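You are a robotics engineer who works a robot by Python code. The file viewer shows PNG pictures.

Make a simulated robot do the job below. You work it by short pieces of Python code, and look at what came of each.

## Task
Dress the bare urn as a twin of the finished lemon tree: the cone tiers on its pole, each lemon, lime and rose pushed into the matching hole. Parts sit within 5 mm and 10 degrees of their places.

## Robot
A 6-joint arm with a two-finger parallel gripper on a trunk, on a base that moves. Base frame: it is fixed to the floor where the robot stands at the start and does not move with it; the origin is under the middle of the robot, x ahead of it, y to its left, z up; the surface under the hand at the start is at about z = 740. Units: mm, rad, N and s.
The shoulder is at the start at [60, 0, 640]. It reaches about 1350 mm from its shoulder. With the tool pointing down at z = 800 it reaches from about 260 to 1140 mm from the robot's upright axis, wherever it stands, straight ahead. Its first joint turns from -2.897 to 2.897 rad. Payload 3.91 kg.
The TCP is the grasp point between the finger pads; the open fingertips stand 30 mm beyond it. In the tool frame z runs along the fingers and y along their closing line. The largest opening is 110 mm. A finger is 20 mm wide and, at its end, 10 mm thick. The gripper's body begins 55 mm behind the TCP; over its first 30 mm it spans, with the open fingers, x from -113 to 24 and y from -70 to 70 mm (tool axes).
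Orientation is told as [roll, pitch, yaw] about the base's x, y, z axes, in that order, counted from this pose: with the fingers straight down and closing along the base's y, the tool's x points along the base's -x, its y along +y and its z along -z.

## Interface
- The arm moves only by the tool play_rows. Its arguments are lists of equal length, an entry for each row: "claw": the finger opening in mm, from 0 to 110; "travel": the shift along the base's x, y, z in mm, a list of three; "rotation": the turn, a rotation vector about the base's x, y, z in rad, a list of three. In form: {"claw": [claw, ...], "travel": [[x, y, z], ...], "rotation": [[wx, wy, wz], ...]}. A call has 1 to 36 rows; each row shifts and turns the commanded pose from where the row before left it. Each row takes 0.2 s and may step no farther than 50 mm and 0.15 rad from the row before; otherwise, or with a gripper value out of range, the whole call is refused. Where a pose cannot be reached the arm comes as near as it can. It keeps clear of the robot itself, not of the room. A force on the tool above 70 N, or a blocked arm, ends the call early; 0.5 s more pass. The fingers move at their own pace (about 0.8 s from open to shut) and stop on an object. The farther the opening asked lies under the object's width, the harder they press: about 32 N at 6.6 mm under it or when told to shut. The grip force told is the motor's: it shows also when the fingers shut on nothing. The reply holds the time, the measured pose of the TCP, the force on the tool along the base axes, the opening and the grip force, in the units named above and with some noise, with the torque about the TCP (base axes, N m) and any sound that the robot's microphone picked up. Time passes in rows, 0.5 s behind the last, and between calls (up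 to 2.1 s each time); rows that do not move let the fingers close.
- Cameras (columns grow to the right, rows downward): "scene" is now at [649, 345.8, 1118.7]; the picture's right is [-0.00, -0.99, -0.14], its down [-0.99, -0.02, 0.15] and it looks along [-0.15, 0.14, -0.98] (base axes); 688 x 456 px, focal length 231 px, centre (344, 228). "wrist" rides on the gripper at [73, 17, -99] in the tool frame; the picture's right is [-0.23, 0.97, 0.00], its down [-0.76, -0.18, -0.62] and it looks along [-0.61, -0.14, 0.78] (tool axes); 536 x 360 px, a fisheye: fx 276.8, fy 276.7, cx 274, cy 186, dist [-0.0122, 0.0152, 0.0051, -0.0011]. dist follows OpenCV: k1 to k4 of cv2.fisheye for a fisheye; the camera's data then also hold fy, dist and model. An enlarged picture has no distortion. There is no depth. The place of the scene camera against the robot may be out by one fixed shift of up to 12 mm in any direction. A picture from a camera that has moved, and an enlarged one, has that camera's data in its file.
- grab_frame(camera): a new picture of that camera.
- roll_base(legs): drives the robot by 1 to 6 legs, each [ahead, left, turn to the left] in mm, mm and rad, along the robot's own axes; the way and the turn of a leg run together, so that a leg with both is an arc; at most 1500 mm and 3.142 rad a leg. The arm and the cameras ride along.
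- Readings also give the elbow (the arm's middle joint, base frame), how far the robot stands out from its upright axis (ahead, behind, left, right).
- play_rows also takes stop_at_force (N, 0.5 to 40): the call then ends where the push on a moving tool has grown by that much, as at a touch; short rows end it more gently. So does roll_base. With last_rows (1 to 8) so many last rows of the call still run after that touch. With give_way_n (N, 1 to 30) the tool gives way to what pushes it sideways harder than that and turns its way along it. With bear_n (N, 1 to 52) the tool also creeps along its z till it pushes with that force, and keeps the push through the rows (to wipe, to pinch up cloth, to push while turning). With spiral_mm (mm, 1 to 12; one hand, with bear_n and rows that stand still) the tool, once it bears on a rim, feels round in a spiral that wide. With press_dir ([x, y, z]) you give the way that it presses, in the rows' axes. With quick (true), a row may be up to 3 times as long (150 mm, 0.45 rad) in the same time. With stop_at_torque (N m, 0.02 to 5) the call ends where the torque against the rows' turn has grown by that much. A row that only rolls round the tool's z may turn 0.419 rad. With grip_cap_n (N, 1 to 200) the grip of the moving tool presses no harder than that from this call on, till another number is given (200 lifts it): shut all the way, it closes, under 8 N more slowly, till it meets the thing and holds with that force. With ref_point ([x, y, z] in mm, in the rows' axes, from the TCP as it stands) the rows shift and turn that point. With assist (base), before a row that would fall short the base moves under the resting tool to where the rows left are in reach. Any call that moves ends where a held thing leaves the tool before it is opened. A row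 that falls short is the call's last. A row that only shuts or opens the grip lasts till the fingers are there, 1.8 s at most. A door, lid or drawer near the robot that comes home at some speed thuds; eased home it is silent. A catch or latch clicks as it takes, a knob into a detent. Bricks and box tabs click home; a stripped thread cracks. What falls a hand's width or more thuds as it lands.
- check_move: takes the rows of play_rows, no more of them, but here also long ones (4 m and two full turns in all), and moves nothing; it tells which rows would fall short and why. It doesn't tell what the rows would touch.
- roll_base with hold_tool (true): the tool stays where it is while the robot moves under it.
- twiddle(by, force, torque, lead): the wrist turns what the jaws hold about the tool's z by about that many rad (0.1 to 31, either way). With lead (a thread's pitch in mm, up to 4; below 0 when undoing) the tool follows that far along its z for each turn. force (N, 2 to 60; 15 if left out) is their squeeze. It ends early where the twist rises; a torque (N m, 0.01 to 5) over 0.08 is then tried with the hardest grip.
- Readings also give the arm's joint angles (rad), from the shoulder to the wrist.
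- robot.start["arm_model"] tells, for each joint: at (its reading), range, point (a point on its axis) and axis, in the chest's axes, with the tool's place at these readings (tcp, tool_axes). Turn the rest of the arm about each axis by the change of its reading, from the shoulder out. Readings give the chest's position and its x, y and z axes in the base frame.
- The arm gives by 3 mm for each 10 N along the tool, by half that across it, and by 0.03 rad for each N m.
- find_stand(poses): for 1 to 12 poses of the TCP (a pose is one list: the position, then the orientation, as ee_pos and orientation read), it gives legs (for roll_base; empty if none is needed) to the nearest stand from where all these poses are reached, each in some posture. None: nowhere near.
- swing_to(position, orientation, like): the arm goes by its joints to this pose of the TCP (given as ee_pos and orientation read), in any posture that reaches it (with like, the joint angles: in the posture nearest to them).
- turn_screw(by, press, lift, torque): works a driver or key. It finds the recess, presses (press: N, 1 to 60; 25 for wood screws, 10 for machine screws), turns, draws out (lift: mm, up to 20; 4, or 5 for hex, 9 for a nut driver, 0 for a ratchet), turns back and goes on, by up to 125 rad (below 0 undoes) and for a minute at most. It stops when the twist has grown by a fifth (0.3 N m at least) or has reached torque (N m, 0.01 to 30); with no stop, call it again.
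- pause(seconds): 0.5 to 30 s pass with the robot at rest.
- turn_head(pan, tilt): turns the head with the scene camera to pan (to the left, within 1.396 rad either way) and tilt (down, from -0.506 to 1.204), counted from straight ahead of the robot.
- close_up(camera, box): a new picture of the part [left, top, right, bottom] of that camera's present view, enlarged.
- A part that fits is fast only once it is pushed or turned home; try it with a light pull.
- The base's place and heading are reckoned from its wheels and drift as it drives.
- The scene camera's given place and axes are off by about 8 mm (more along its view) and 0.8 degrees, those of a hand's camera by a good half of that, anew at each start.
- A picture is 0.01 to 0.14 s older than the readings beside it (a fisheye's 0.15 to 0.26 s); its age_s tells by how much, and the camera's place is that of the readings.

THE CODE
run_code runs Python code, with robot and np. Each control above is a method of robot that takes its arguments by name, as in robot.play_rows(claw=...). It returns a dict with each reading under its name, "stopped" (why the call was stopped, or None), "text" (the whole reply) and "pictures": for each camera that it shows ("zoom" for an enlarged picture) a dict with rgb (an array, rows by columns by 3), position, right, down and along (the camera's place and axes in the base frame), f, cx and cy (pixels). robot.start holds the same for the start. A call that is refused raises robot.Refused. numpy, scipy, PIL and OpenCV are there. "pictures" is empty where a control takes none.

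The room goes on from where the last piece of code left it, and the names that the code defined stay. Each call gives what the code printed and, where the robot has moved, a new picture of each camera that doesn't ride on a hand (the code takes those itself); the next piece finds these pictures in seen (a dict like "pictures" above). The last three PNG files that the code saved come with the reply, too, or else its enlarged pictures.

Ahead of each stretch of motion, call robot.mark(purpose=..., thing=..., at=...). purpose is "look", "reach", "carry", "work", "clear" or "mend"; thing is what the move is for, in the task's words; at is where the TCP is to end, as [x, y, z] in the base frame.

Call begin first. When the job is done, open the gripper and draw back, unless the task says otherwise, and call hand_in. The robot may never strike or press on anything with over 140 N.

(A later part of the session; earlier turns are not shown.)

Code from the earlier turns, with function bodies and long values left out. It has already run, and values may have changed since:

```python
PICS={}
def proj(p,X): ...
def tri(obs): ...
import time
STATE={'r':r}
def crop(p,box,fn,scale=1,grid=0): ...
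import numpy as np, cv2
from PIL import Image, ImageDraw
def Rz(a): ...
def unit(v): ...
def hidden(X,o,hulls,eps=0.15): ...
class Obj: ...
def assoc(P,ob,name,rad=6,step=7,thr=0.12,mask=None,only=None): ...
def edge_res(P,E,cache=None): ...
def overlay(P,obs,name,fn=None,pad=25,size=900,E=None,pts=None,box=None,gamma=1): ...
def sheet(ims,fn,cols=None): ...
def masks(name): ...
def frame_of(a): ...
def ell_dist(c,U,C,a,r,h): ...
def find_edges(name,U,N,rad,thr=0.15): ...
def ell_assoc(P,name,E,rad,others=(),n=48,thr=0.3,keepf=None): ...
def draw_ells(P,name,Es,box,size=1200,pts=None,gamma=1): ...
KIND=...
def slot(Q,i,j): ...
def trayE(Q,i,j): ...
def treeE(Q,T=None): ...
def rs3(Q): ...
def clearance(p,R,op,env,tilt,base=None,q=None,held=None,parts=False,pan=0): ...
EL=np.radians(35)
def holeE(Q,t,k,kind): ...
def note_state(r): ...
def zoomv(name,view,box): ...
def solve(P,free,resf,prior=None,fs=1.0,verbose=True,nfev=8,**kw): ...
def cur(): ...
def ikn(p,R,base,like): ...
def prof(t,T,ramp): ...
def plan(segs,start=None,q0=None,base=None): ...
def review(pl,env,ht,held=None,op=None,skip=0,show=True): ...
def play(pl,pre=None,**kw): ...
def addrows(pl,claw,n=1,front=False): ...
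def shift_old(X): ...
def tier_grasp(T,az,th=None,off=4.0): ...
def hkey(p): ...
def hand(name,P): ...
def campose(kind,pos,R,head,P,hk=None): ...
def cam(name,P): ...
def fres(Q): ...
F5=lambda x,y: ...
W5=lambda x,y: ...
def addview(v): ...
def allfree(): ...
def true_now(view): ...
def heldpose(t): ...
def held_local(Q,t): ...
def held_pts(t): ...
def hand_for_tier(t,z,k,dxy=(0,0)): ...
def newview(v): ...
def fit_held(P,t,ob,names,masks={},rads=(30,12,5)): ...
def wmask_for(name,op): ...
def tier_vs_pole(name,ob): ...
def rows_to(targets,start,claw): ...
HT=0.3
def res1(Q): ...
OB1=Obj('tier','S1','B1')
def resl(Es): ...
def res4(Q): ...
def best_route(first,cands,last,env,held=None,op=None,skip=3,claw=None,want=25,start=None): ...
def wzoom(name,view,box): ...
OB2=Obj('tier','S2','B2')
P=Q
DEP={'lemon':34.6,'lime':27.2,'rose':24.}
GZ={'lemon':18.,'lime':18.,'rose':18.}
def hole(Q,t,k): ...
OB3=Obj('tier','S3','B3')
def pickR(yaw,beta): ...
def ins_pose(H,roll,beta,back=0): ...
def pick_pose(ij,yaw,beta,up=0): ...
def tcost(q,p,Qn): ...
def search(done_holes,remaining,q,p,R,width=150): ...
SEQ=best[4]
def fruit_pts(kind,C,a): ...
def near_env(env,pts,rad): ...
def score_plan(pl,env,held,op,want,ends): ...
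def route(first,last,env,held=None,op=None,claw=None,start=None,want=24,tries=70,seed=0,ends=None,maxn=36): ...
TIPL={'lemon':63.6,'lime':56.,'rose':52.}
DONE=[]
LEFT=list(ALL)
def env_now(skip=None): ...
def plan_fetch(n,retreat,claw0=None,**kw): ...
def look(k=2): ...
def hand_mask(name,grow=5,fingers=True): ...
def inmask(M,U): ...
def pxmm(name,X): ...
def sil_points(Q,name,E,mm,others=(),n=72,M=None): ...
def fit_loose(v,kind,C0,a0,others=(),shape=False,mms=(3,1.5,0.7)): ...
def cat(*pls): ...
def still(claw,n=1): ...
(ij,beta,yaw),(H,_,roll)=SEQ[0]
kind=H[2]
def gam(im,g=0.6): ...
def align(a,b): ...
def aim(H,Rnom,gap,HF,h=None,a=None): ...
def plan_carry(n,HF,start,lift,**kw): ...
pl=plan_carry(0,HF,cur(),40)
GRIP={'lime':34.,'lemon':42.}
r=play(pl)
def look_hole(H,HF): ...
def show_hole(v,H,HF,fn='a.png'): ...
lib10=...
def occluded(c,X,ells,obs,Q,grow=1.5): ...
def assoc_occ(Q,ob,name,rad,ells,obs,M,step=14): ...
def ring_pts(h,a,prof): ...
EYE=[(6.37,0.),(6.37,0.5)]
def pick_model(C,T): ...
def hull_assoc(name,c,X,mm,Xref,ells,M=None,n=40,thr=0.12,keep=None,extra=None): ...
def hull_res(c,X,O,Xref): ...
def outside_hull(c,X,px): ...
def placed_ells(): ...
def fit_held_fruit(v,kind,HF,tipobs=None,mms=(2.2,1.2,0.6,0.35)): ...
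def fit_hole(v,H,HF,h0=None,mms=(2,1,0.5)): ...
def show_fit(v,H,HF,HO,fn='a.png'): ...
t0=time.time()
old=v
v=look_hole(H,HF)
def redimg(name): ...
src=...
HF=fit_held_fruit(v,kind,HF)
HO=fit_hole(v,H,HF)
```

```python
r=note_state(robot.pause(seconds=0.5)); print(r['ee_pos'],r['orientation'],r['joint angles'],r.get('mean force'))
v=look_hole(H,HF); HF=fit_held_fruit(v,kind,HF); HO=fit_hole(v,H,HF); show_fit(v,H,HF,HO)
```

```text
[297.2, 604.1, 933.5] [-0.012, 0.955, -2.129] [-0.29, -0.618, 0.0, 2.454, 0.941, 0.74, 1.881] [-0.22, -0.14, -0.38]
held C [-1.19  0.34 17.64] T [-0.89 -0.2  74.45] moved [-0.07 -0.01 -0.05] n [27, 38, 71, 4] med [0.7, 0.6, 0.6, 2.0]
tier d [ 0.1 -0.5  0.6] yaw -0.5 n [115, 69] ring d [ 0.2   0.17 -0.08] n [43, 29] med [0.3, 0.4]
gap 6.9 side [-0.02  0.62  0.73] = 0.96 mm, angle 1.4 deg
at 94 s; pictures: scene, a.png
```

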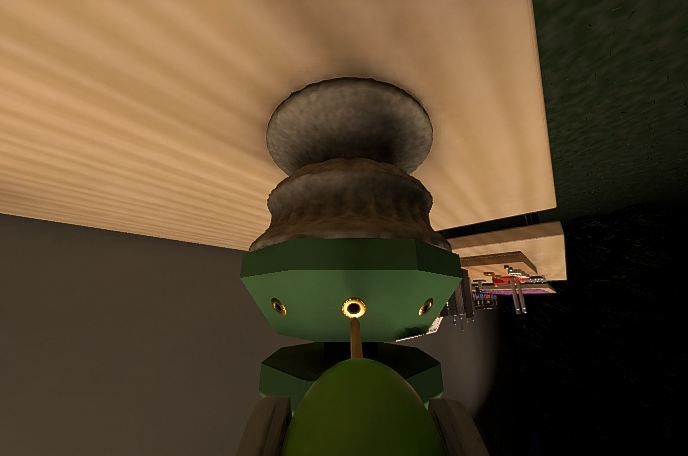

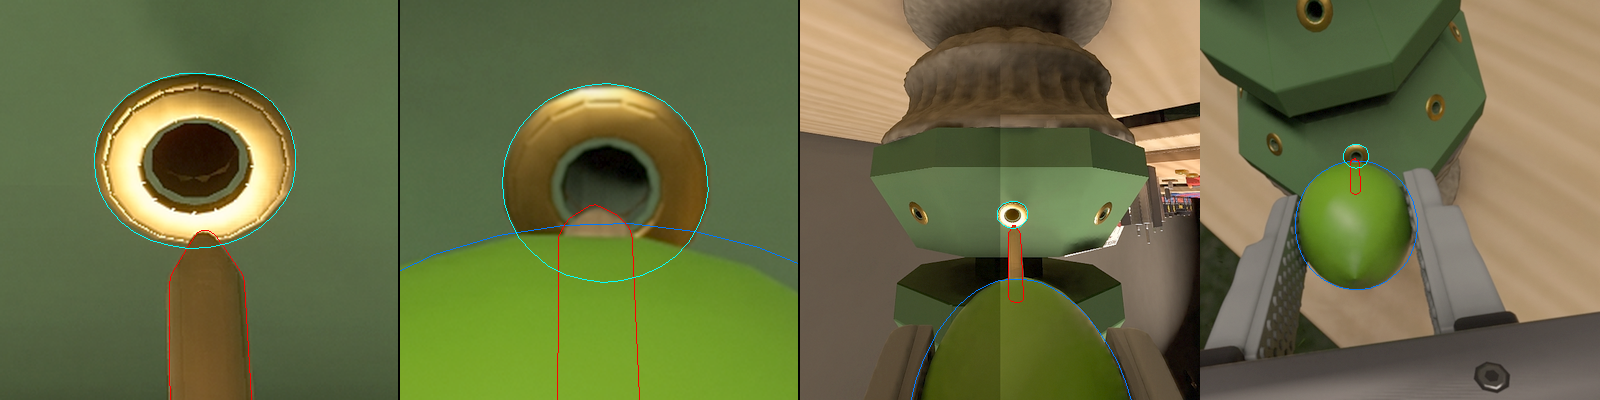

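```python
src=open('lib10.py').read().replace("/0.1 for n,O in K]\n        Q=solve(Q,['C','d']","/0.1 for n,O in K]+[np.full(6,((q['C']-pos)@R)[1]/0.3)]\n        Q=solve(Q,['C','d']")
open('lib10.py','w').write(src); exec(src)
HF=fit_held_fruit(v,kind,HF)
def insert(H,HF,HO,force,extra=2.,upto=None):
    p0,R0=cur(); kind=H[2]; depth=TIPL[kind]-DEP[kind] if upto is None else upto; g0=(p0+R0@HF['T']-HO['h'])@HO['a']
    gaps=[g for g in (4,1,-2,-6) if g<g0-1.5]; gaps+=list(np.arange(min(gaps+[g0])-5,-depth-extra+2,-5.))+[-depth-extra]
    pl=rows_to([aim(H,R0,g,HF,HO['h'],HO['a']) for g in gaps],(p0,R0),STATE['claw'])
    r=play(pl,stop_at_force=force); p,R=cur(); e=p+R@HF['T']-HO['h']; F=np.array(r['ft_force'])
    print('depth %.1f of %.1f side %.2f Fax %.1f'%(-e@HO['a'],depth,np.linalg.norm(e-HO['a']*(e@HO['a'])),F@HO['a'])); return r
r=insert(H,HF,HO,6)
v=look(2); sheet([gam(crop('m'+v,[0,0,1376,912],None,0.7),0.7),gam(crop('wz'+v,[0,0,536,536],None,1.2),0.7)],'a.png')
```

```text
held C [-1.19  0.34 17.64] T [-0.89 -0.2  74.46] moved [-0.  0.  0.] n [27, 39, 71, 4] med [0.8, 0.6, 0.6, 2.0, 1.1]
t 96.4 pos [312.8, 630.4, 911.2] F [0.0, 0.6, 0.1] M [0.03, 0.0, 0.04] open 40.0 27.5 stop stopped in row 9: the force on the tool changed by as much as was asked; the commanded pose now lies on the row's line, as far along as the tool got err [ 0.3 -0.8  0.5] [ 0.001 -0.003  0.006]
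   > stopped in row 9: the force on the tool changed by as much as was asked; the commanded pose now lies on the row's line, as far along as the tool got
depth 31.0 of 29.6 side 0.53 Fax -0.4
at 96 s; pictures: scene, a.png
```

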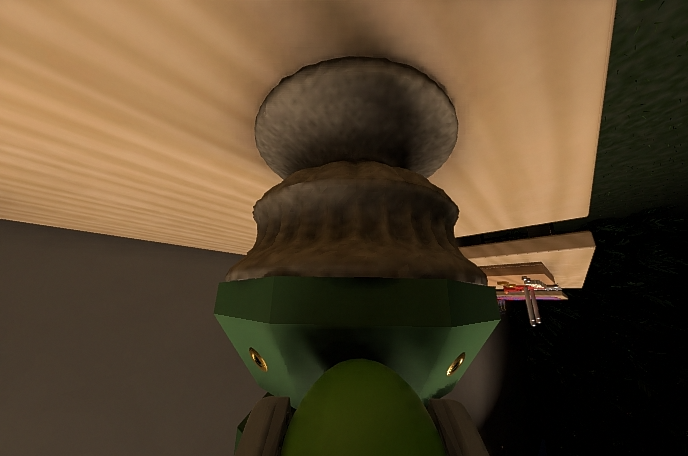

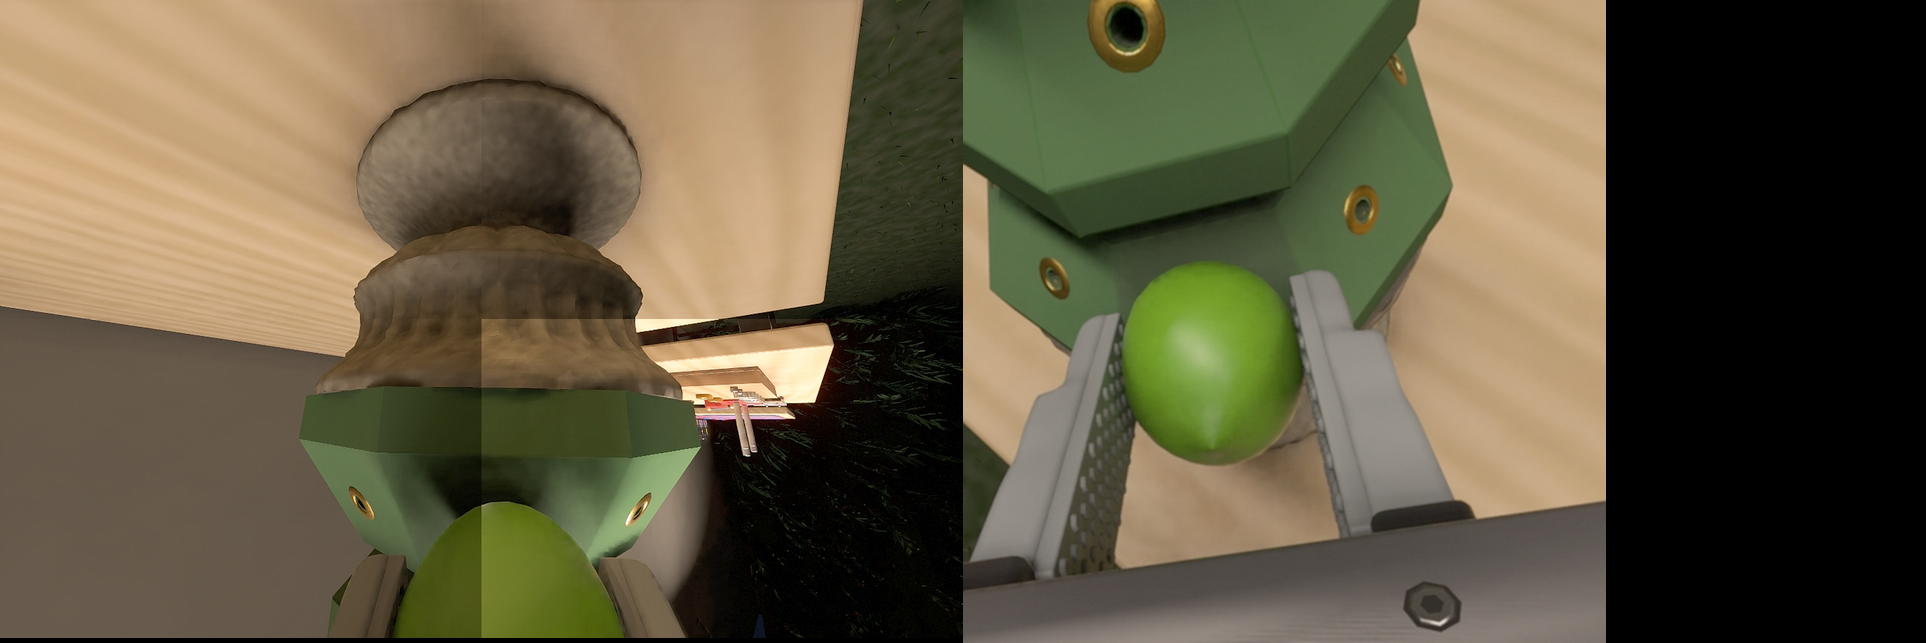

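```python
robot.mark(purpose='work',thing='lime',at=(cur()[0]+HO['a']*2).round(1).tolist())
p0,R0=cur(); a=HO['a']
pl=addrows(rows_to([(p0+a*d,R0) for d in(0.8,1.6,2.4)],(p0,R0),34),34,3)
r=play(pl,stop_at_force=4); print((cur()[0]-p0)@a, np.array(r['ft_force'])@a)
```

```text
t 97.7 pos [309.2, 628.1, 911.8] F [0.2, -0.2, -0.5] M [0.02, -0.04, -0.02] open 40.0 27.7 stop None err [-2.6 -0.6 -0.8] [0. 0. 0.]
   > mean force: [0.01, -0.01, -0.13]
3.5104323960593518 -0.23554717807302544
at 98 s; pictures: scene
```

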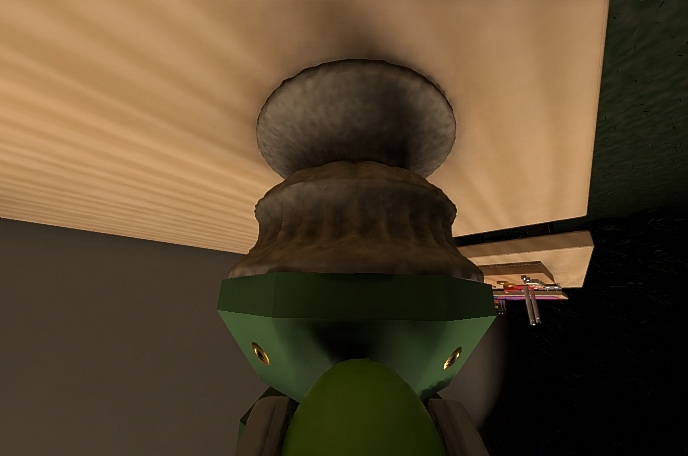

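```python
OF=[Obj('tier','S%d'%(t+1),None,(lambda t:lambda Q,pic:(Rz(Q['TF'][3]),Q['TF'][:3]+[0,0,68*t]))(t)) for t in range(3)]
Q=dict(P); Q['el']=EL; Q['dep']=np.array([34.,27,34,246]); Q['S1']=P['S1']
names=['m2','m3','m4','s0','s1','w10','w11','w0']
for mm in(3,1.5,0.8):
    Es=treeE(Q); S=[]
    for n in names:
        c=cam(n,Q); y,g=masks(n); y=cv2.dilate(y.astype(np.uint8),np.ones((5,5),np.uint8))>0; g=cv2.dilate(g.astype(np.uint8),np.ones((7,7),np.uint8))>0
        for i,E in enumerate(Es):
            if (E[0]-c['position'])@c['along']<40: continue
            m=g if(i<8 and i%2) else y
            U=ell_assoc(Q,n,E,max(2,mm*c['f']/np.linalg.norm(E[0]-c['position'])),thr=0.6,keepf=lambda X,U:((X-E[0])@E[1]<0.8*E[3])&~occluded(c,X,[e for j,e in enumerate(Es) if j!=i],OF,Q)&inmask(m,U))
            if len(U)>5: S.append((n,i,U))
    TE=[assoc_occ(Q,OF[t],n,max(2,mm*pxmm(n,Q['TF'][:3]+[0,0,68*t+30])),Es,[o for o in OF if o is not OF[t]],np.zeros((5,5),bool)) for t,n in((2,'m2'),(2,'s1'),(0,'m10'),(0,'s0'),(0,'m3'))]
    def f(q):
        E=treeE(q); C={n:cam(n,q) for n in names}
        return [ell_dist(C[n],U,*E[i]) for n,i,U in S]+[edge_res(q,e)*0.5 for e in TE]
    Q=solve(Q,['TF','dep','el'],f,{'el':(EL,0.02)},verbose=mm==0.8)
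P['TF']=Q['TF']; print(len(S),[len(e[2]) for e in TE], 'top lemon over pole top',Q['dep'][3]-(P['SP'][2]-P['SP'][1]))
sheet([draw_ells(Q,'m2',treeE(Q),[300,600,1200,1400],750),draw_ells(Q,'m10',treeE(Q)[:8],[1400,850,2064,1368],750,gamma=0.6)],'a.png')
```

```text
med 0.451 n 1202 it 1
   TF [760.5628, 377.4421, 851.3224, 0.189] +- [0.0382, 0.0416, 0.0535, 0.0005]
   dep [34.4793, 26.2117, 34.5654, 246.7129] +- [0.136, 0.1324, 0.1184, 0.219]
   el 0.6136 +- [0.0029]
38 [160, 104, 89, 7, 18] top lemon over pole top 35.57286323538153
at 98 s; pictures: a.png
```

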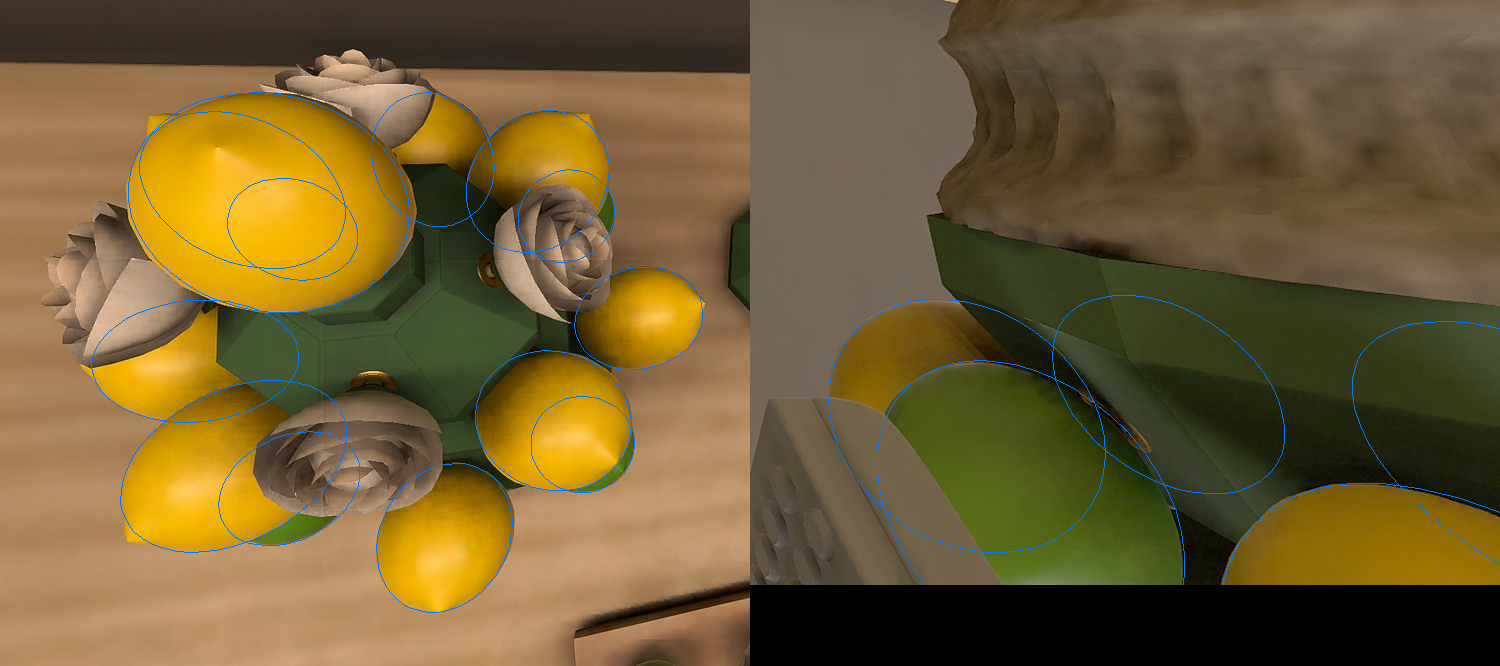

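```python
DEP.update(lime=26.,lemon=34.2)
p0,R0=cur()
pl=addrows(rows_to([(p0-a*d,R0) for d in(1.8,3.2,4.2,5.0)],(p0,R0),34),34,3)
r=play(pl,stop_at_force=12); print((cur()[0]-p0)@a, np.array(r.get('mean force',r['ft_force']))@a)
v=look(2)
def seat(v,H,HF):
    t,k,kind=H; pos,R=hand('m'+v,P); C=pos+R@HF['C']; d=R@unit(HF['C']-HF['T'])
    OBS=[OB1,OB2,OB3]; tt=min(t,2); key='B%d'%(tt+1); Q=dict(P); names=['m'+v,'wz'+v]; Ms={n:hand_mask(n) for n in names}; ells=[(C,d,*P[kind][:2])]+[holeE(P,*x) for x in DONE if x!=H]
    if kind!='rose': C,_=fit_loose(v,kind,C,d,mms=(2,1,0.6))
    for mm in(3,1.5,0.8):
        Es=[assoc_occ(Q,OBS[tt],n,max(2,mm*pxmm(n,C-d*30)),ells,[o for o in OBS if o is not OBS[tt]],Ms[n]) for n in names]
        Q=solve(Q,[key],lambda q:[edge_res(q,e)/pxmm(e[1],C-d*30)/0.2 for e in Es],{key:(P[key],np.array([2,2,2,.04]))},verbose=False,fs=max(1,2*mm))
    h,a,_=hole(Q,t,k)
    if t==3: h=h+(Q[key]-P[key])[:3]
    e=C-h; print('SEAT centre %.1f off the face (model %.1f), side %.1f; tier d %s yaw %+.1f'%(e@a,DEP[kind],np.linalg.norm(e-a*(e@a)),(Q[key]-P[key])[:3].round(1),np.degrees(Q[key][3]-P['TP'][3])),[len(e[2]) for e in Es]); return Q
Q=seat(v,H,HF)
```

```text
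t 99.3 pos [311.6, 631.2, 910.0] F [-1.6, -3.9, 1.0] M [-0.07, 0.0, -0.03] open 40.0 27.8 stop None err [ 0.2 -0.4  1.1] [-0.003  0.001 -0.004]
   > mean force: [-2.01, -4.31, 1.89]
-4.228975427679146 4.948766947014483
fit lime shift [-1.43  0.29 -0.16] n [17, 32] med mm [0.21, 0.12] 
SEAT centre 27.2 off the face (model 26.0), side 1.2; tier d [-0.2  1.3 -0.9] yaw -0.5 [123, 68]
at 99 s; pictures: scene, 302_zoom.png, 303_zoom.png, 305_zoom.png
```

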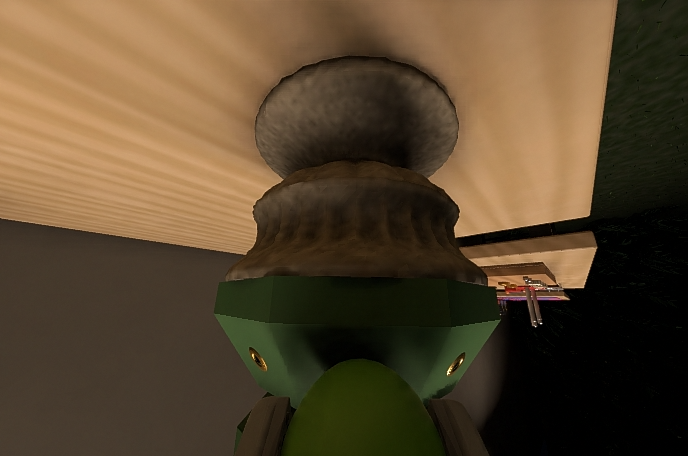

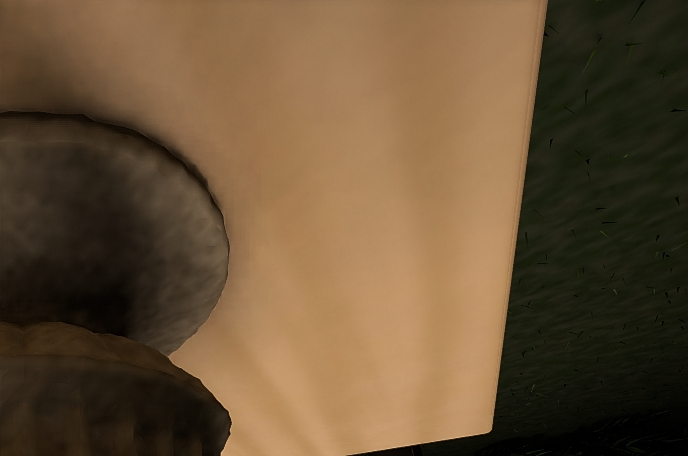

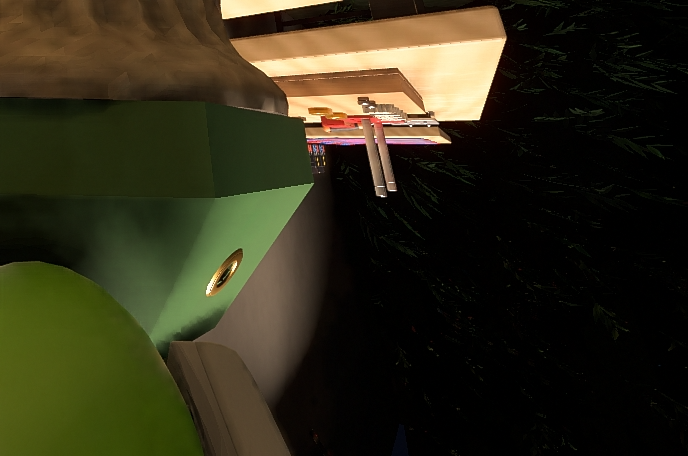

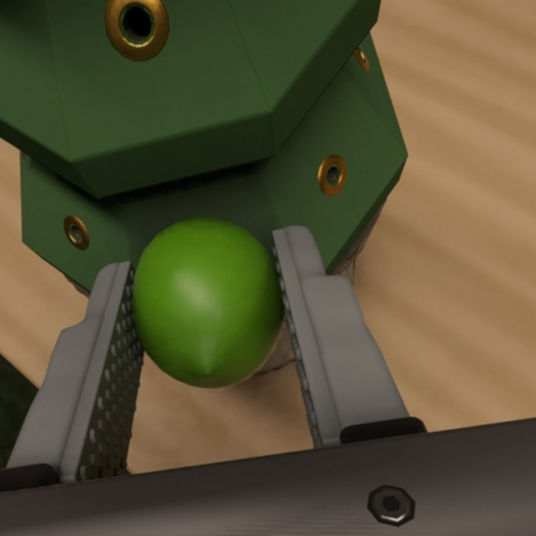

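```python
DONE.append(H)
def fetch(n,prev=None,go=True,**kw):
    p0,R0=cur(); Hp,bp,_=SEQ[n-1][1] if prev is None else prev; h,a,_=hole(P,*Hp[:2]); op0=2*P[Hp[2]][0]+6
    d=unit(a-R0[:,2]) if bp>0 else a
    pl=plan_fetch(n,d*58,claw0=op0,**kw); ok=pl['info'][0][0]>-1.5 and pl['info'][1]>0.02 and pl['n']<=33
    if not(ok and go): print('NOT RUN'); return pl
    (ij,beta,yaw),_=SEQ[n]; kind=KIND[ij[0]][ij[1]]
    robot.mark(purpose='reach',thing=kind,at=pl['goal'].round(1).tolist())
    play(cat(still(op0,1),pl,still(pl['claw'][-1],2))|{'poses':pl['poses']}); return None
def locate(n):
    (ij,beta,yaw),_=SEQ[n]; kind=KIND[ij[0]][ij[1]]; v=look(2); E=trayE(P,*ij)
    others=[trayE(P,*x) for x in LEFT if x!=ij]
    C,_=fit_loose(v,kind,E[0],E[1],others,mms=(4,2,0.8))
    c=cam('m'+v,P); u=proj(c,C)[0]; w=45*pxmm('m'+v,C)
    sheet([draw_ells(P,'m'+v,[(C,*E[1:])],[u[0]-w,u[1]-w,u[0]+w,u[1]+w],400,gamma=0.7),draw_ells(P,'wz'+v,[(C,*E[1:])],[0,0,536,536],400,gamma=0.7)],'loc.png')
    return v,C
pl=fetch(1)
if pl is None: v,C=locate(1)
```

```text
route rows 17 worst [1.6, 'finger', "(0, 5, 'lime')", 1, 4.1] margin,q6,dq,len (0.1, np.float64(0.6), np.float64(0.13), 509) via None C
t 104.8 pos [571.5, 257.8, 857.4] F [-0.1, -0.5, -0.2] M [-0.01, -0.02, -0.02] open 55.7 0.1 stop None err [ 0.6  0.7 -0.2] [0.002 0.    0.002]
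   > mean force: [0.2, 0.19, 0.14]
fit lime shift [0.44 0.24 0.57] n [53, 71] med mm [0.15, 0.22]
at 105 s; pictures: scene, loc.png
```

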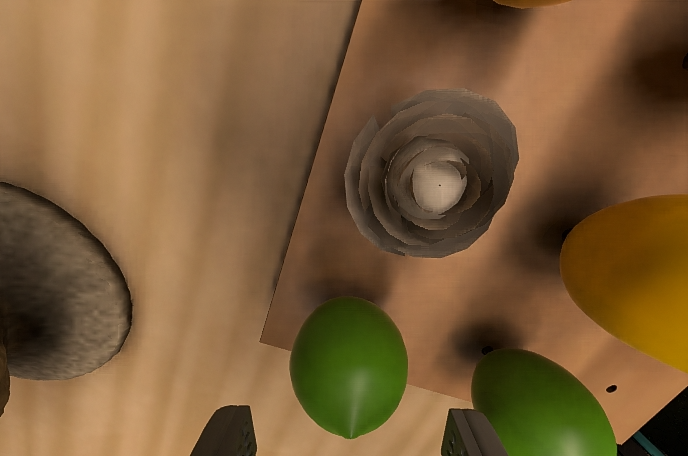

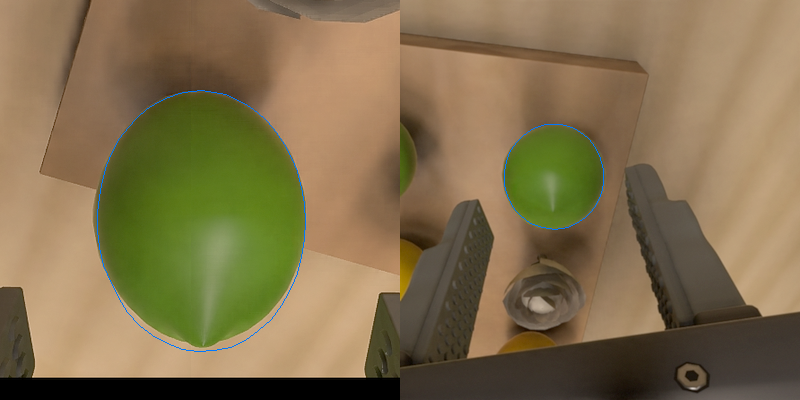

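```python
print('rose heart',tri([(cam('m'+v,P),439.5*2,185.5*2),(cam('wz'+v,P),189,407)]),slot(P,0,1))
def carry(n,C,go=True,yawfix=None,**kw):
    (ij,beta,yaw),(H,_,roll)=SEQ[n]; kind=H[2]; Rg=pickR(np.radians(yaw),np.radians(beta)); pg=C-Rg[:,2]*GZ[kind]; op=STATE['claw']
    HF={'C':(C-pg)@Rg,'T':(C-[0,0,TIPL[kind]]-pg)@Rg}
    d1=plan([dict(p=pg,R=Rg,mode='L',v=100,ramp=0.35)]); d1['claw'][:]=op
    c=clearance(pg,Rg,op,env_now(skip=ij),HT,parts=True); print('at grasp',{k:x[0] for k,x in c.items()})
    pl=plan_carry(n,HF,(pg,Rg),kw.pop('lift',75),maxn=36-d1['n']-4,**kw); pl['claw'][:]=GRIP[kind]
    ok=pl['info'][0][0]>-1.5 and pl['info'][1]>0.02 and c['finger'][0]>2 and min(c[k][0] for k in('head','wcam','body'))>6
    if not(ok and go): print('NOT RUN'); return None
    first=cat(d1,still(op,1),still(GRIP[kind],1)); second=cat(pl,still(GRIP[kind],2))|{'poses':pl['poses']}
    first['poses']=d1['poses']
    r=play(first); LEFT.remove(ij)
    if not(2*P[kind][0]-9<r['opening']<2*P[kind][0]+1 and r['finger_force']>8): print('GRIP?'); return None
    robot.mark(purpose='carry',thing=kind,at=pl['goal'].round(1).tolist())
    play(second); return HF
def measure(n,HF,**kw):
    H=SEQ[n][1][0]; v=look_hole(H,HF); HF=fit_held_fruit(v,H[2],HF,**kw); HO=fit_hole(v,H,HF); show_fit(v,H,HF,HO); return v,HF,HO
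HF=carry(1,C)
if HF: v,HF,HO=measure(1,HF)
```

```text
rose heart (array([586. , 184.8, 811.3]), [0.1, 0.1]) [584.872 183.599   0.   ]
at grasp {'finger': 20.1, 'body': 19.0, 'wcam': 58.0, 'head': 21.5}
route rows 17 worst [2.5, 'held', 'tier0', 17, 4.5] margin,q6,dq,len (0.1, np.float64(1.11), np.float64(0.1), 518) via [428. 505. 967.] None
t 106.5 pos [571.4, 256.4, 819.5] F [-0.4, 0.0, 0.7] M [0.01, 0.03, -0.03] open 41.5 24.2 stop None err [ 0.1 -0.9 -0.7] [0.006 0.004 0.004]
   > mean force: [0.19, 0.15, -0.11]
t 111.1 pos [474.6, 646.0, 930.2] F [0.5, 0.9, -1.1] M [0.01, -0.02, 0.02] open 39.6 27.1 stop None err [ 0.3  0.9 -1.3] [-0.001  0.003  0.   ]
   > mean force: [-0.19, 0.28, -0.66]
held C [ 0.92 -0.24 18.1 ] T [ 0.94  0.24 74.92] moved [0.94 0.24 0.1 ] n [28, 26, 72, 0] med [0.7, 0.9, 0.3, 0.8]
tier d [ 1.   0.5 -0.8] yaw -0.4 n [127, 80] ring d [-0.21  0.14 -0.16] n [43, 25] med [0.5, 2.8]
gap 6.2 side [-0.34  0.72  0.95] = 1.24 mm, angle 0.2 deg
at 111 s; pictures: scene, a.png
```

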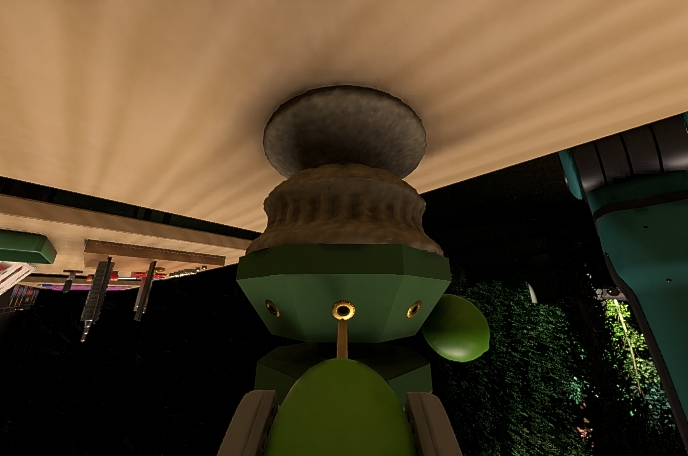

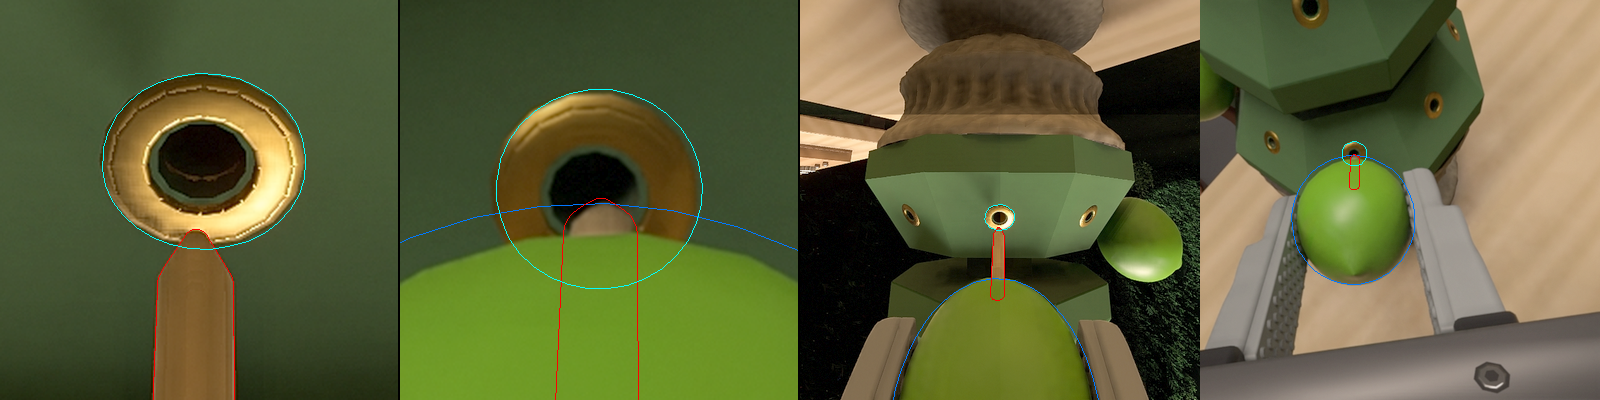

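```python
lib11 = r'''
def satimg(name):
    k=name+'#s'
    if k not in PICS:
        x=cv2.GaussianBlur(PICS[name]['rgb'].astype(np.float32),(0,0),1.0); f=(x[...,2]+2)/(np.maximum(x[...,0],x[...,1])+4)
        PICS[k]={'L':np.repeat(np.clip(f,0.28,0.55)[...,None]*14,3,2)}
    return k
_ph=np.linspace(-1.45,1.2,24)
def body_model(C,a,S):
    r,hb,ht,eb,et=S; s=np.sin(_ph); z=np.where(s<0,hb,ht)*s; rho=r*np.cos(_ph)**np.where(s<0,eb,et)
    F=frame_of(a); t=np.arange(40)*np.pi/20; ring=np.cos(t)[:,None]*F[:,0]+np.sin(t)[:,None]*F[:,1]
    return (C+z[:,None,None]*a+rho[:,None,None]*ring).reshape(-1,3)
def body_assoc(n,c,C,a,S,mm,others,M,extra=None):
    return hull_assoc(satimg(n),c,body_model(C,a,S),mm,C,others,M,n=90,thr=0.25,keep=lambda x:(x-C)@a<0.8*S[2],extra=extra)
def draw_hulls(name,Xs,box,size=400,gamma=0.7,obs=None):
    c=cam(name,P); box=[int(b) for b in box]; im=draw_ells(P,name,[],box,size,gamma=gamma); sc=size/max(box[2]-box[0],box[3]-box[1]); d=ImageDraw.Draw(im); o=np.array(box[:2])
    for X,col in Xs:
        X=X[(X-c['position'])@c['along']>3]
        if len(X)<3: continue
        U=(cv2.convexHull(proj(c,X).astype(np.float32))[:,0]-o)*sc; d.line([tuple(x) for x in U]+[tuple(U[0])],fill=col)
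    for O in obs or []:
        for u in (O[:,:2]-o)*sc: d.ellipse([u[0]-1.5,u[1]-1.5,u[0]+1.5,u[1]+1.5],fill=(255,0,255))
    return im
def box_at(name,X,mm):
    u=proj(cam(name,P),X)[0]; w=mm*pxmm(name,X); return [u[0]-w,u[1]-w,u[0]+w,u[1]+w]
'''
open('lib11.py','w').write(lib11); exec(lib11)
P['sh_lime']=np.array([22.45,26,25.7,1,1.1]); P['sh_lemon']=np.array([26.4,34,33,1,1.1])
vl=str(int(v)-1); Zv=np.array([0,0,1.]); pos,R_=hand('m'+v,P); E1=holeE(P,0,5,'lime')
def shape_fit(kind,items):
    Q=dict(P); k='sh_'+kind
    for i,(names,C0,a0,oth) in enumerate(items): Q['c%d'%i]=C0.copy()
    cams={n:cam(n,P) for it in items for n in it[0]}; Ms={n:hand_mask(n) for n in cams}
    for mm in(3,1.5,0.8):
        A=[(i,n,it[2],body_assoc(n,cams[n],Q['c%d'%i],it[2],Q[k],mm,it[3],Ms[n])) for i,it in enumerate(items) for n in it[0]]
        f=lambda q:[hull_res(cams[n],body_model(q['c%d'%i],a,q[k]),O,Q['c%d'%i])/0.15 for i,n,a,O in A]
        pr={'c%d'%i:(it[1],2) for i,it in enumerate(items)}; pr[k]=(P[k],np.array([.5,.7,2,.2,.2]))
        Q=solve(Q,[k]+['c%d'%i for i in range(len(items))],f,pr,fs=max(1,2*mm),verbose=(k,) if mm==0.8 else False)
    print([(n,len(O),round(float(np.median(np.abs(x)))*.15,2)) for (i,n,a,O),x in zip(A,f(Q)) if len(O)],[(Q['c%d'%i]-it[1]).round(1) for i,it in enumerate(items)])
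    sheet([draw_hulls(n,[(body_model(Q['c%d'%i],a,Q[k]),(0,120,255))],box_at(n,Q['c%d'%i],48),380,obs=[O]) for i,n,a,O in A],'a.png',4)
    return Q
Q=shape_fit('lime',[(['m'+vl,'wz'+vl],C,Zv,[]),(['m'+v],E1[0],E1[1],[]),(['m'+v,'wz'+v],pos+R_@np.array([-.5,0,18]),R_@unit(HF['C']-HF['T']),[]),(['m22'],trayE(P,2,0)[0]+[1.9,0,.5],Zv,[])]); print((Q['c2']-pos)@R_)
```

```text
med 1.114 n 367 it 4
   sh_lime [22.3784, 26.5655, 26.6465, 1.2377, 1.2421] +- [0.0195, 0.1726, 0.3155, 0.0264, 0.0479]
[('m29', 76, 0.21), ('wz29', 89, 0.28), ('m30', 63, 0.13), ('m30', 14, 0.22), ('wz30', 48, 0.13), ('m22', 77, 0.11)] [array([-0.2, -0.2, -0.3]), array([10.1, -1.5, -1.6]), array([-0.4,  0.3,  0.3]), array([-0.8, -0.2,  1. ])]
[ 0.05  -0.003 18.218]
at 111 s; pictures: a.png
```

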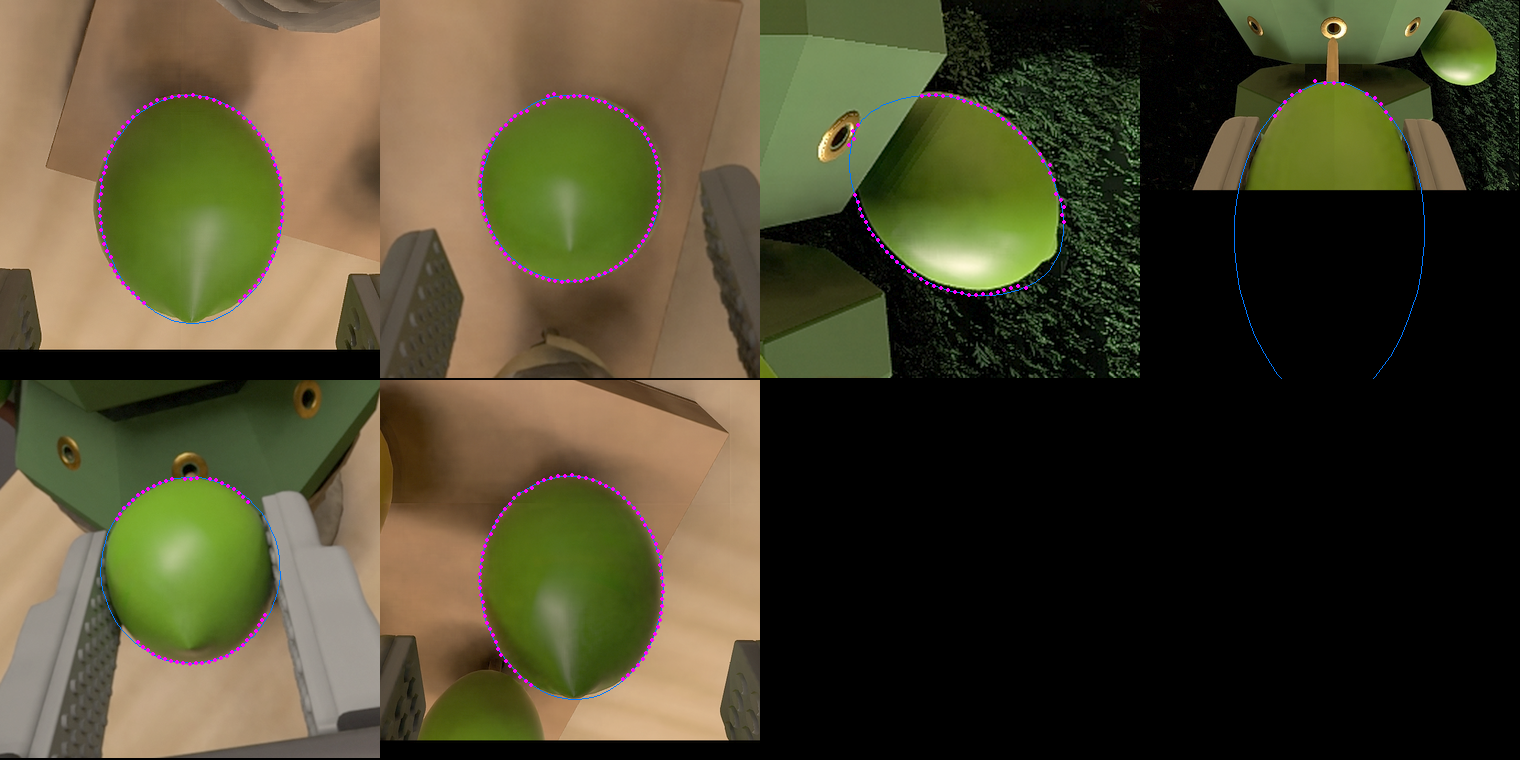

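```python
lib12 = r'''
def body_assoc(n,c,C,a,S,mm,others,M,extra=None):
    return hull_assoc(satimg(n) if mm>1.2 else n,c,body_model(C,a,S),mm,C,others,M,n=90,thr=0.25 if mm>1.2 else 0.15,keep=lambda x:(x-C)@a<0.75*S[2],extra=extra)
def fit_loose(v,kind,C0,a0,others=(),mms=(4,2,1,0.6),held=False):
    names=['m'+v,'wz'+v]; Q=dict(P); Q['C']=np.array(C0,float); Ms={n:hand_mask(n) for n in names}; cams={n:cam(n,P) for n in names}; S=P['sh_'+kind]; pos,R=hand(names[0],P)
    for mm in mms:
        A=[(n,body_assoc(n,cams[n],Q['C'],a0,S,mm,others,Ms[n])) for n in names]
        f=lambda q:[hull_res(cams[n],body_model(q['C'],a0,S),O,C0)/0.15 for n,O in A]+([np.full(20,((q['C']-pos)@R)[1]/0.3)] if held else [])
        Q=solve(Q,['C'],f,{'C':(C0,4)},verbose=False,fs=max(1,mm*2))
    print('fit',kind,'shift',(Q['C']-C0).round(2),'n',[len(O) for n,O in A],'med mm',[round(float(np.median(np.abs(x)))*0.15,2) for x in f(Q)[:2] if len(x)])
    return Q['C'],A
def fit_held_fruit(v,kind,HF,tipobs=None,mms=(2.6,1.4,0.7,0.4)):
    pos,R=hand('m'+v,P); Q=dict(P); C0=pos+R@HF['C']; d0=R@unit(HF['T']-HF['C']); F=frame_of(d0); L=TIPL[kind]
    Q['C']=C0.copy(); Q['d']=np.zeros(2); r,h=P[kind][:2]; SH=P.get('sh_'+kind)
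    dd=lambda q:unit(d0+F[:,:2]@q['d']); TT=lambda q:q['C']+L*dd(q)
    sn=['m'+v,'wz'+v] if kind!='rose' else []; pn=['z'+v,'wt'+v]; cams={n:cam(n,P) for n in sn+pn}; Ms={n:hand_mask(n) for n in sn+pn}
    if tipobs:
        Q=solve(Q,['d'],lambda q:[proj(cams[n+v],TT(q))[0]-u for n,u in tipobs],verbose=False,fs=50); mms=mms[1:]
    for mm in mms:
        E=(Q['C'],-dd(Q),r-.5,h-.7); pm=pick_model(Q['C'],TT(Q))
        S=[(n,body_assoc(n,cams[n],Q['C'],-dd(Q),SH,mm+0.2,[],Ms[n],extra=outside_hull(cams[n],pm,3))) for n in sn]
        K=[(n,hull_assoc(n,cams[n],pm,mm,TT(Q),[E],Ms[n],n=110,keep=lambda x:(x-TT(Q))@dd(Q)>-22)) for n in pn]
        f=lambda q:[hull_res(cams[n],body_model(q['C'],-dd(q),SH),O,C0)/0.2 for n,O in S]+[hull_res(cams[n],pick_model(q['C'],TT(q)),O,TT(Q))/0.1 for n,O in K]+[np.full(12,((q['C']-pos)@R)[1]/0.3)]
        Q=solve(Q,['C','d'],f,{'C':(C0,2 if sn else 0.7),'d':(0,0.04)},verbose=False,fs=max(1,mm*3))
    out={'C':(Q['C']-pos)@R,'T':(TT(Q)-pos)@R,'K':K,'S':S}
    print('held C',out['C'].round(2),'T',out['T'].round(2),'moved',(out['T']-HF['T']).round(2),'n',[len(U) for n,U in S+K],'med',[round(float(np.median(np.abs(x))),1) for x in f(Q)[:-1] if len(x)])
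    return out
def show_fit(v,H,HF,HO,fn='a.png'):
    pos,R=hand('m'+v,P); C=pos+R@HF['C']; T=pos+R@HF['T']; Xs=[(pick_model(C,T),(255,0,0)),(ring_pts(HO['h'],HO['a'],EYE if H[0]<3 else [(3.0,0)]),(0,255,255))]
    if H[2]!='rose': Xs.append((body_model(C,unit(C-T),P['sh_'+H[2]]),(0,120,255)))
    mid=(T+HO['h'])/2
    sheet([draw_hulls('z'+v,Xs,box_at('z'+v,mid,12)),draw_hulls('wt'+v,Xs,box_at('wt'+v,mid,12)),draw_hulls('m'+v,Xs,[370,274,1008,912]),draw_hulls('wz'+v,Xs,[0,0,536,536])],fn,4)
def locate(n):
    (ij,beta,yaw),_=SEQ[n]; kind=KIND[ij[0]][ij[1]]; v=look(2); E=trayE(P,*ij)
    C,A=fit_loose(v,kind,E[0],E[1],[trayE(P,*x) for x in LEFT if x!=ij]); Xs=[(body_model(C,E[1],P['sh_'+kind]),(0,120,255))]
    sheet([draw_hulls('m'+v,Xs,box_at('m'+v,C,50)),draw_hulls('wz'+v,Xs,[0,0,536,536])],'loc.png'); return v,C
'''
open('lib12.py','w').write(lib12); exec(lib12)
P['sh_lime']=np.array([22.5,26.4,26.5,1.2,1.22])
Q=shape_fit('lime',[(['m'+vl,'wz'+vl],C,Zv,[]),(['m'+v,'wz'+v],pos+R_@np.array([0,0,18]),R_@unit(HF['C']-HF['T']),[]),(['m22'],trayE(P,2,0)[0]+[1.9,0,.5],Zv,[])]); P['sh_lime']=Q['sh_lime']
H=SEQ[1][1][0]; HF['C']=(Q['c1']-pos)@R_; HF=fit_held_fruit(v,'lime',HF); HO=fit_hole(v,H,HF); show_fit(v,H,HF,HO)
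def push(n,HF,HO,force=9,extra=1.6):
    H=SEQ[n][1][0]; robot.mark(purpose='work',thing=H[2],at=aim(H,cur()[1],DEP[H[2]]-TIPL[H[2]],HF,HO['h'],HO['a'])[0].round(1).tolist())
    r=insert(H,HF,HO,force,extra); v=look(2); Q=seat(v,H,HF)
    sheet([gam(crop('m'+v,[0,0,1376,912],None,0.55),0.7),gam(crop('wz'+v,[0,0,536,536],None,0.93),0.7)],'b.png'); return r,v,Q
def seat(v,H,HF):
    t,k,kind=H; pos,R=hand('m'+v,P); C=pos+R@HF['C']; d=R@unit(HF['C']-HF['T'])
    OBS=[OB1,OB2,OB3]; tt=min(t,2); key='B%d'%(tt+1); Q=dict(P); names=['m'+v,'wz'+v]; Ms={n:hand_mask(n) for n in names}; ells=[(C,d,*P[kind][:2])]+[holeE(P,*x) for x in DONE if x!=H]
    if kind!='rose': C,_=fit_loose(v,kind,C,d,mms=(2,1,0.6),held=True)
    for mm in(3,1.5,0.8):
        Es=[assoc_occ(Q,OBS[tt],n,max(2,mm*pxmm(n,C-d*30)),ells,[o for o in OBS if o is not OBS[tt]],Ms[n]) for n in names]
        Q=solve(Q,[key],lambda q:[edge_res(q,e)/pxmm(e[1],C-d*30)/0.2 for e in Es],{key:(P[key],np.array([2,2,2,.04]))},verbose=False,fs=max(1,2*mm))
    h,a,_=hole(Q,t,k)
    if t==3: h=h+(Q[key]-P[key])[:3]
    e=C-h; Q['seat']=e@a; print('SEAT centre %.1f off the face (model %.1f), side %.1f; tier d %s yaw %+.1f'%(e@a,DEP[kind],np.linalg.norm(e-a*(e@a)),(Q[key]-P[key])[:3].round(1),np.degrees(Q[key][3]-P['TP'][3])),[len(e[2]) for e in Es]); return Q
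r,v,Q=push(1,HF,HO)
```

```text
med 1.229 n 290 it 3
   sh_lime [22.5499, 26.7688, 26.2951, 1.284, 1.2158] +- [0.0236, 0.5219, 0.4441, 0.0683, 0.0637]
[('m29', 67, 0.14), ('wz29', 84, 0.29), ('m30', 16, 0.14), ('wz30', 50, 0.22), ('m22', 73, 0.13)] [array([ 0.1, -0.4, -0.1]), array([ 0.1,  0.2, -0.3]), array([-0.3,  0.1,  0.6])]
held C [-0.14 -0.18 18.09] T [ 0.74  0.18 74.9 ] moved [-0.2  -0.06 -0.01] n [14, 37, 72, 13] med [0.9, 1.3, 0.2, 1.1]
tier d [ 1.   0.6 -0.8] yaw -0.4 n [126, 81] ring d [-0.23  0.13 -0.16] n [43, 29] med [0.6, 2.7]
gap 6.3 side [-0.25  0.62  0.77] = 1.02 mm, angle 1.0 deg
t 113.3 pos [448.8, 660.4, 910.4] F [2.8, -2.5, 2.7] M [0.05, 0.0, 0.0] open 39.8 27.3 stop None err [ 1.5 -2.1  2.1] [-0.002  0.     0.003]
depth 29.3 of 30.8 side 1.34 Fax 4.6
fit lime shift [ 0.04  0.21 -0.2 ] n [14, 47] med mm [0.16, 0.22]
SEAT centre 27.4 off the face (model 26.0), side 1.0; tier d [-0.5 -0.   0. ] yaw -0.0 [117, 58]
at 113 s; pictures: scene, a.png, b.png
```

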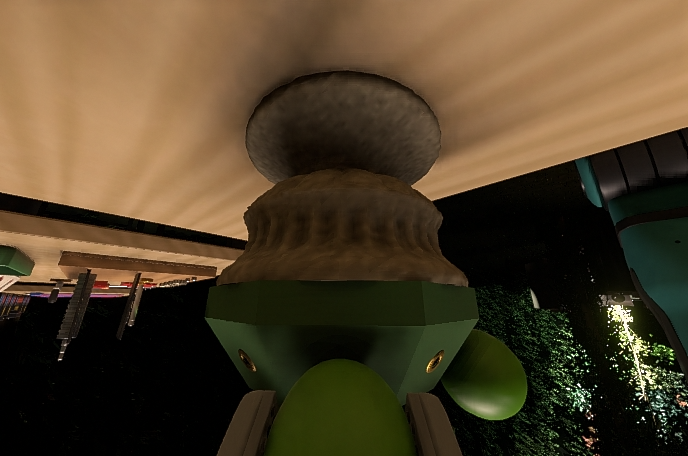

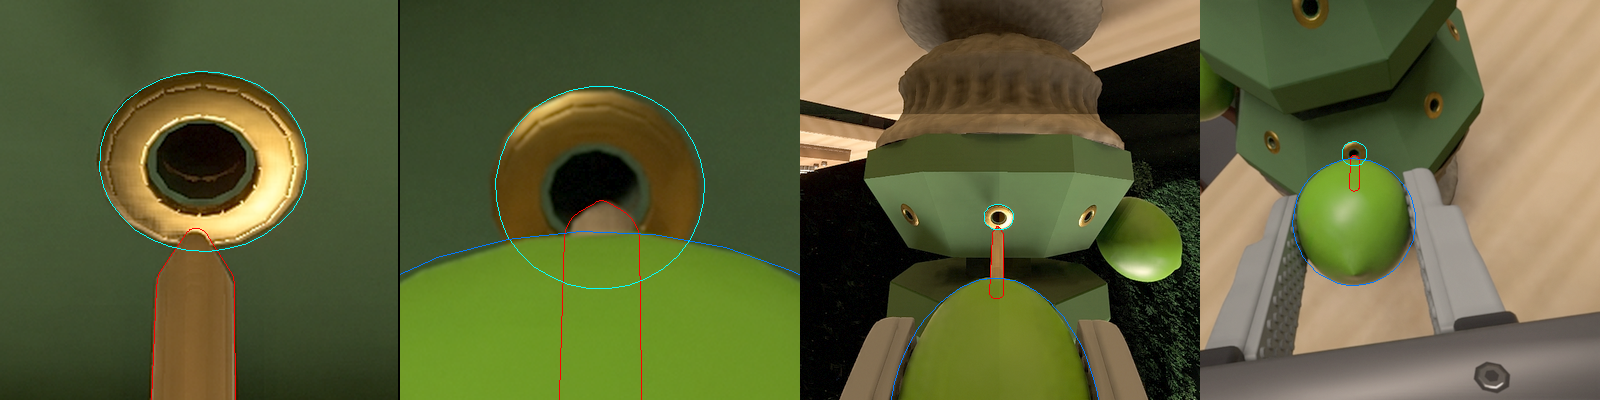

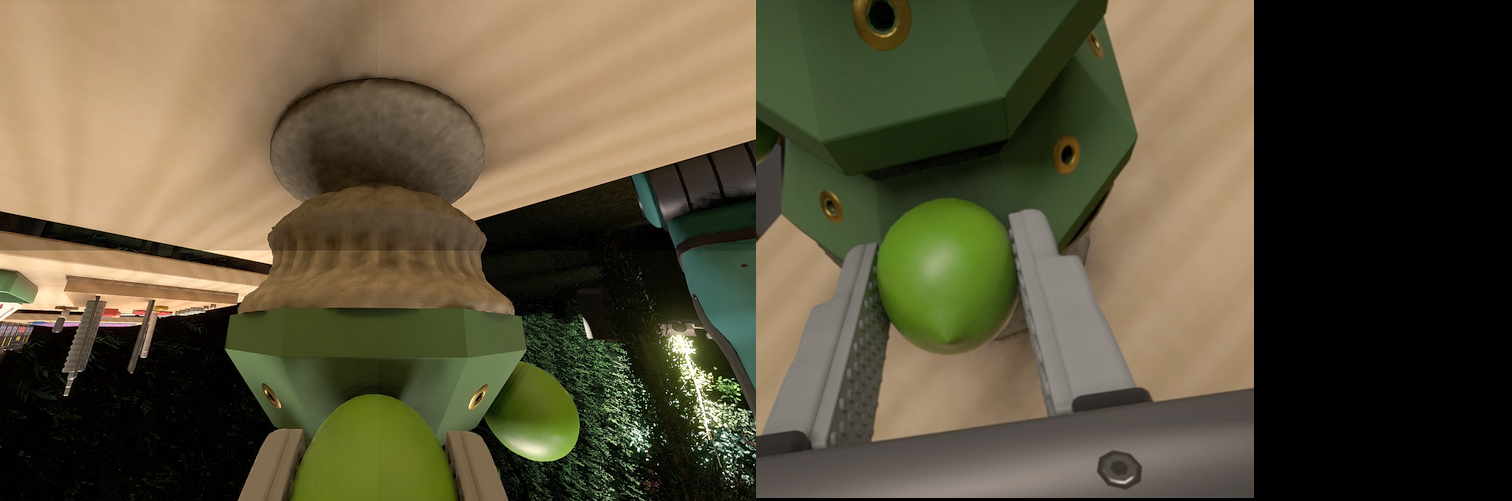

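```python
p0,R0=cur(); a=HO['a']
pl=addrows(rows_to([(p0-a*d,R0) for d in(1.0,2.0,3.0,3.8)],(p0,R0),34),34,3)
r=play(pl,stop_at_force=14); print((cur()[0]-p0)@a, np.array(r.get('mean force',r['ft_force']))@a)
vprev=v; v=look(2); Q=seat(v,H,HF)
sheet([gam(crop('m'+x,[350,100,1100,912],None,0.8),0.7) for x in(vprev,v)],'b.png')
```

```text
t 114.8 pos [448.4, 660.2, 910.0] F [9.4, -4.8, 7.5] M [-0.03, -0.05, 0.0] open 39.7 27.0 stop None err [ 2.2 -1.9  1.8] [0. 0. 0.]
   > mean force: [10.03, -4.95, 7.52]
-0.42008724871596415 13.428482594097396
fit lime shift [ 0.18  0.15 -0.04] n [13, 46] med mm [0.11, 0.24]
SEAT centre 26.4 off the face (model 26.0), side 1.0; tier d [ 0.4 -0.2  0.1] yaw -0.0 [116, 71]
at 115 s; pictures: scene, b.png
```

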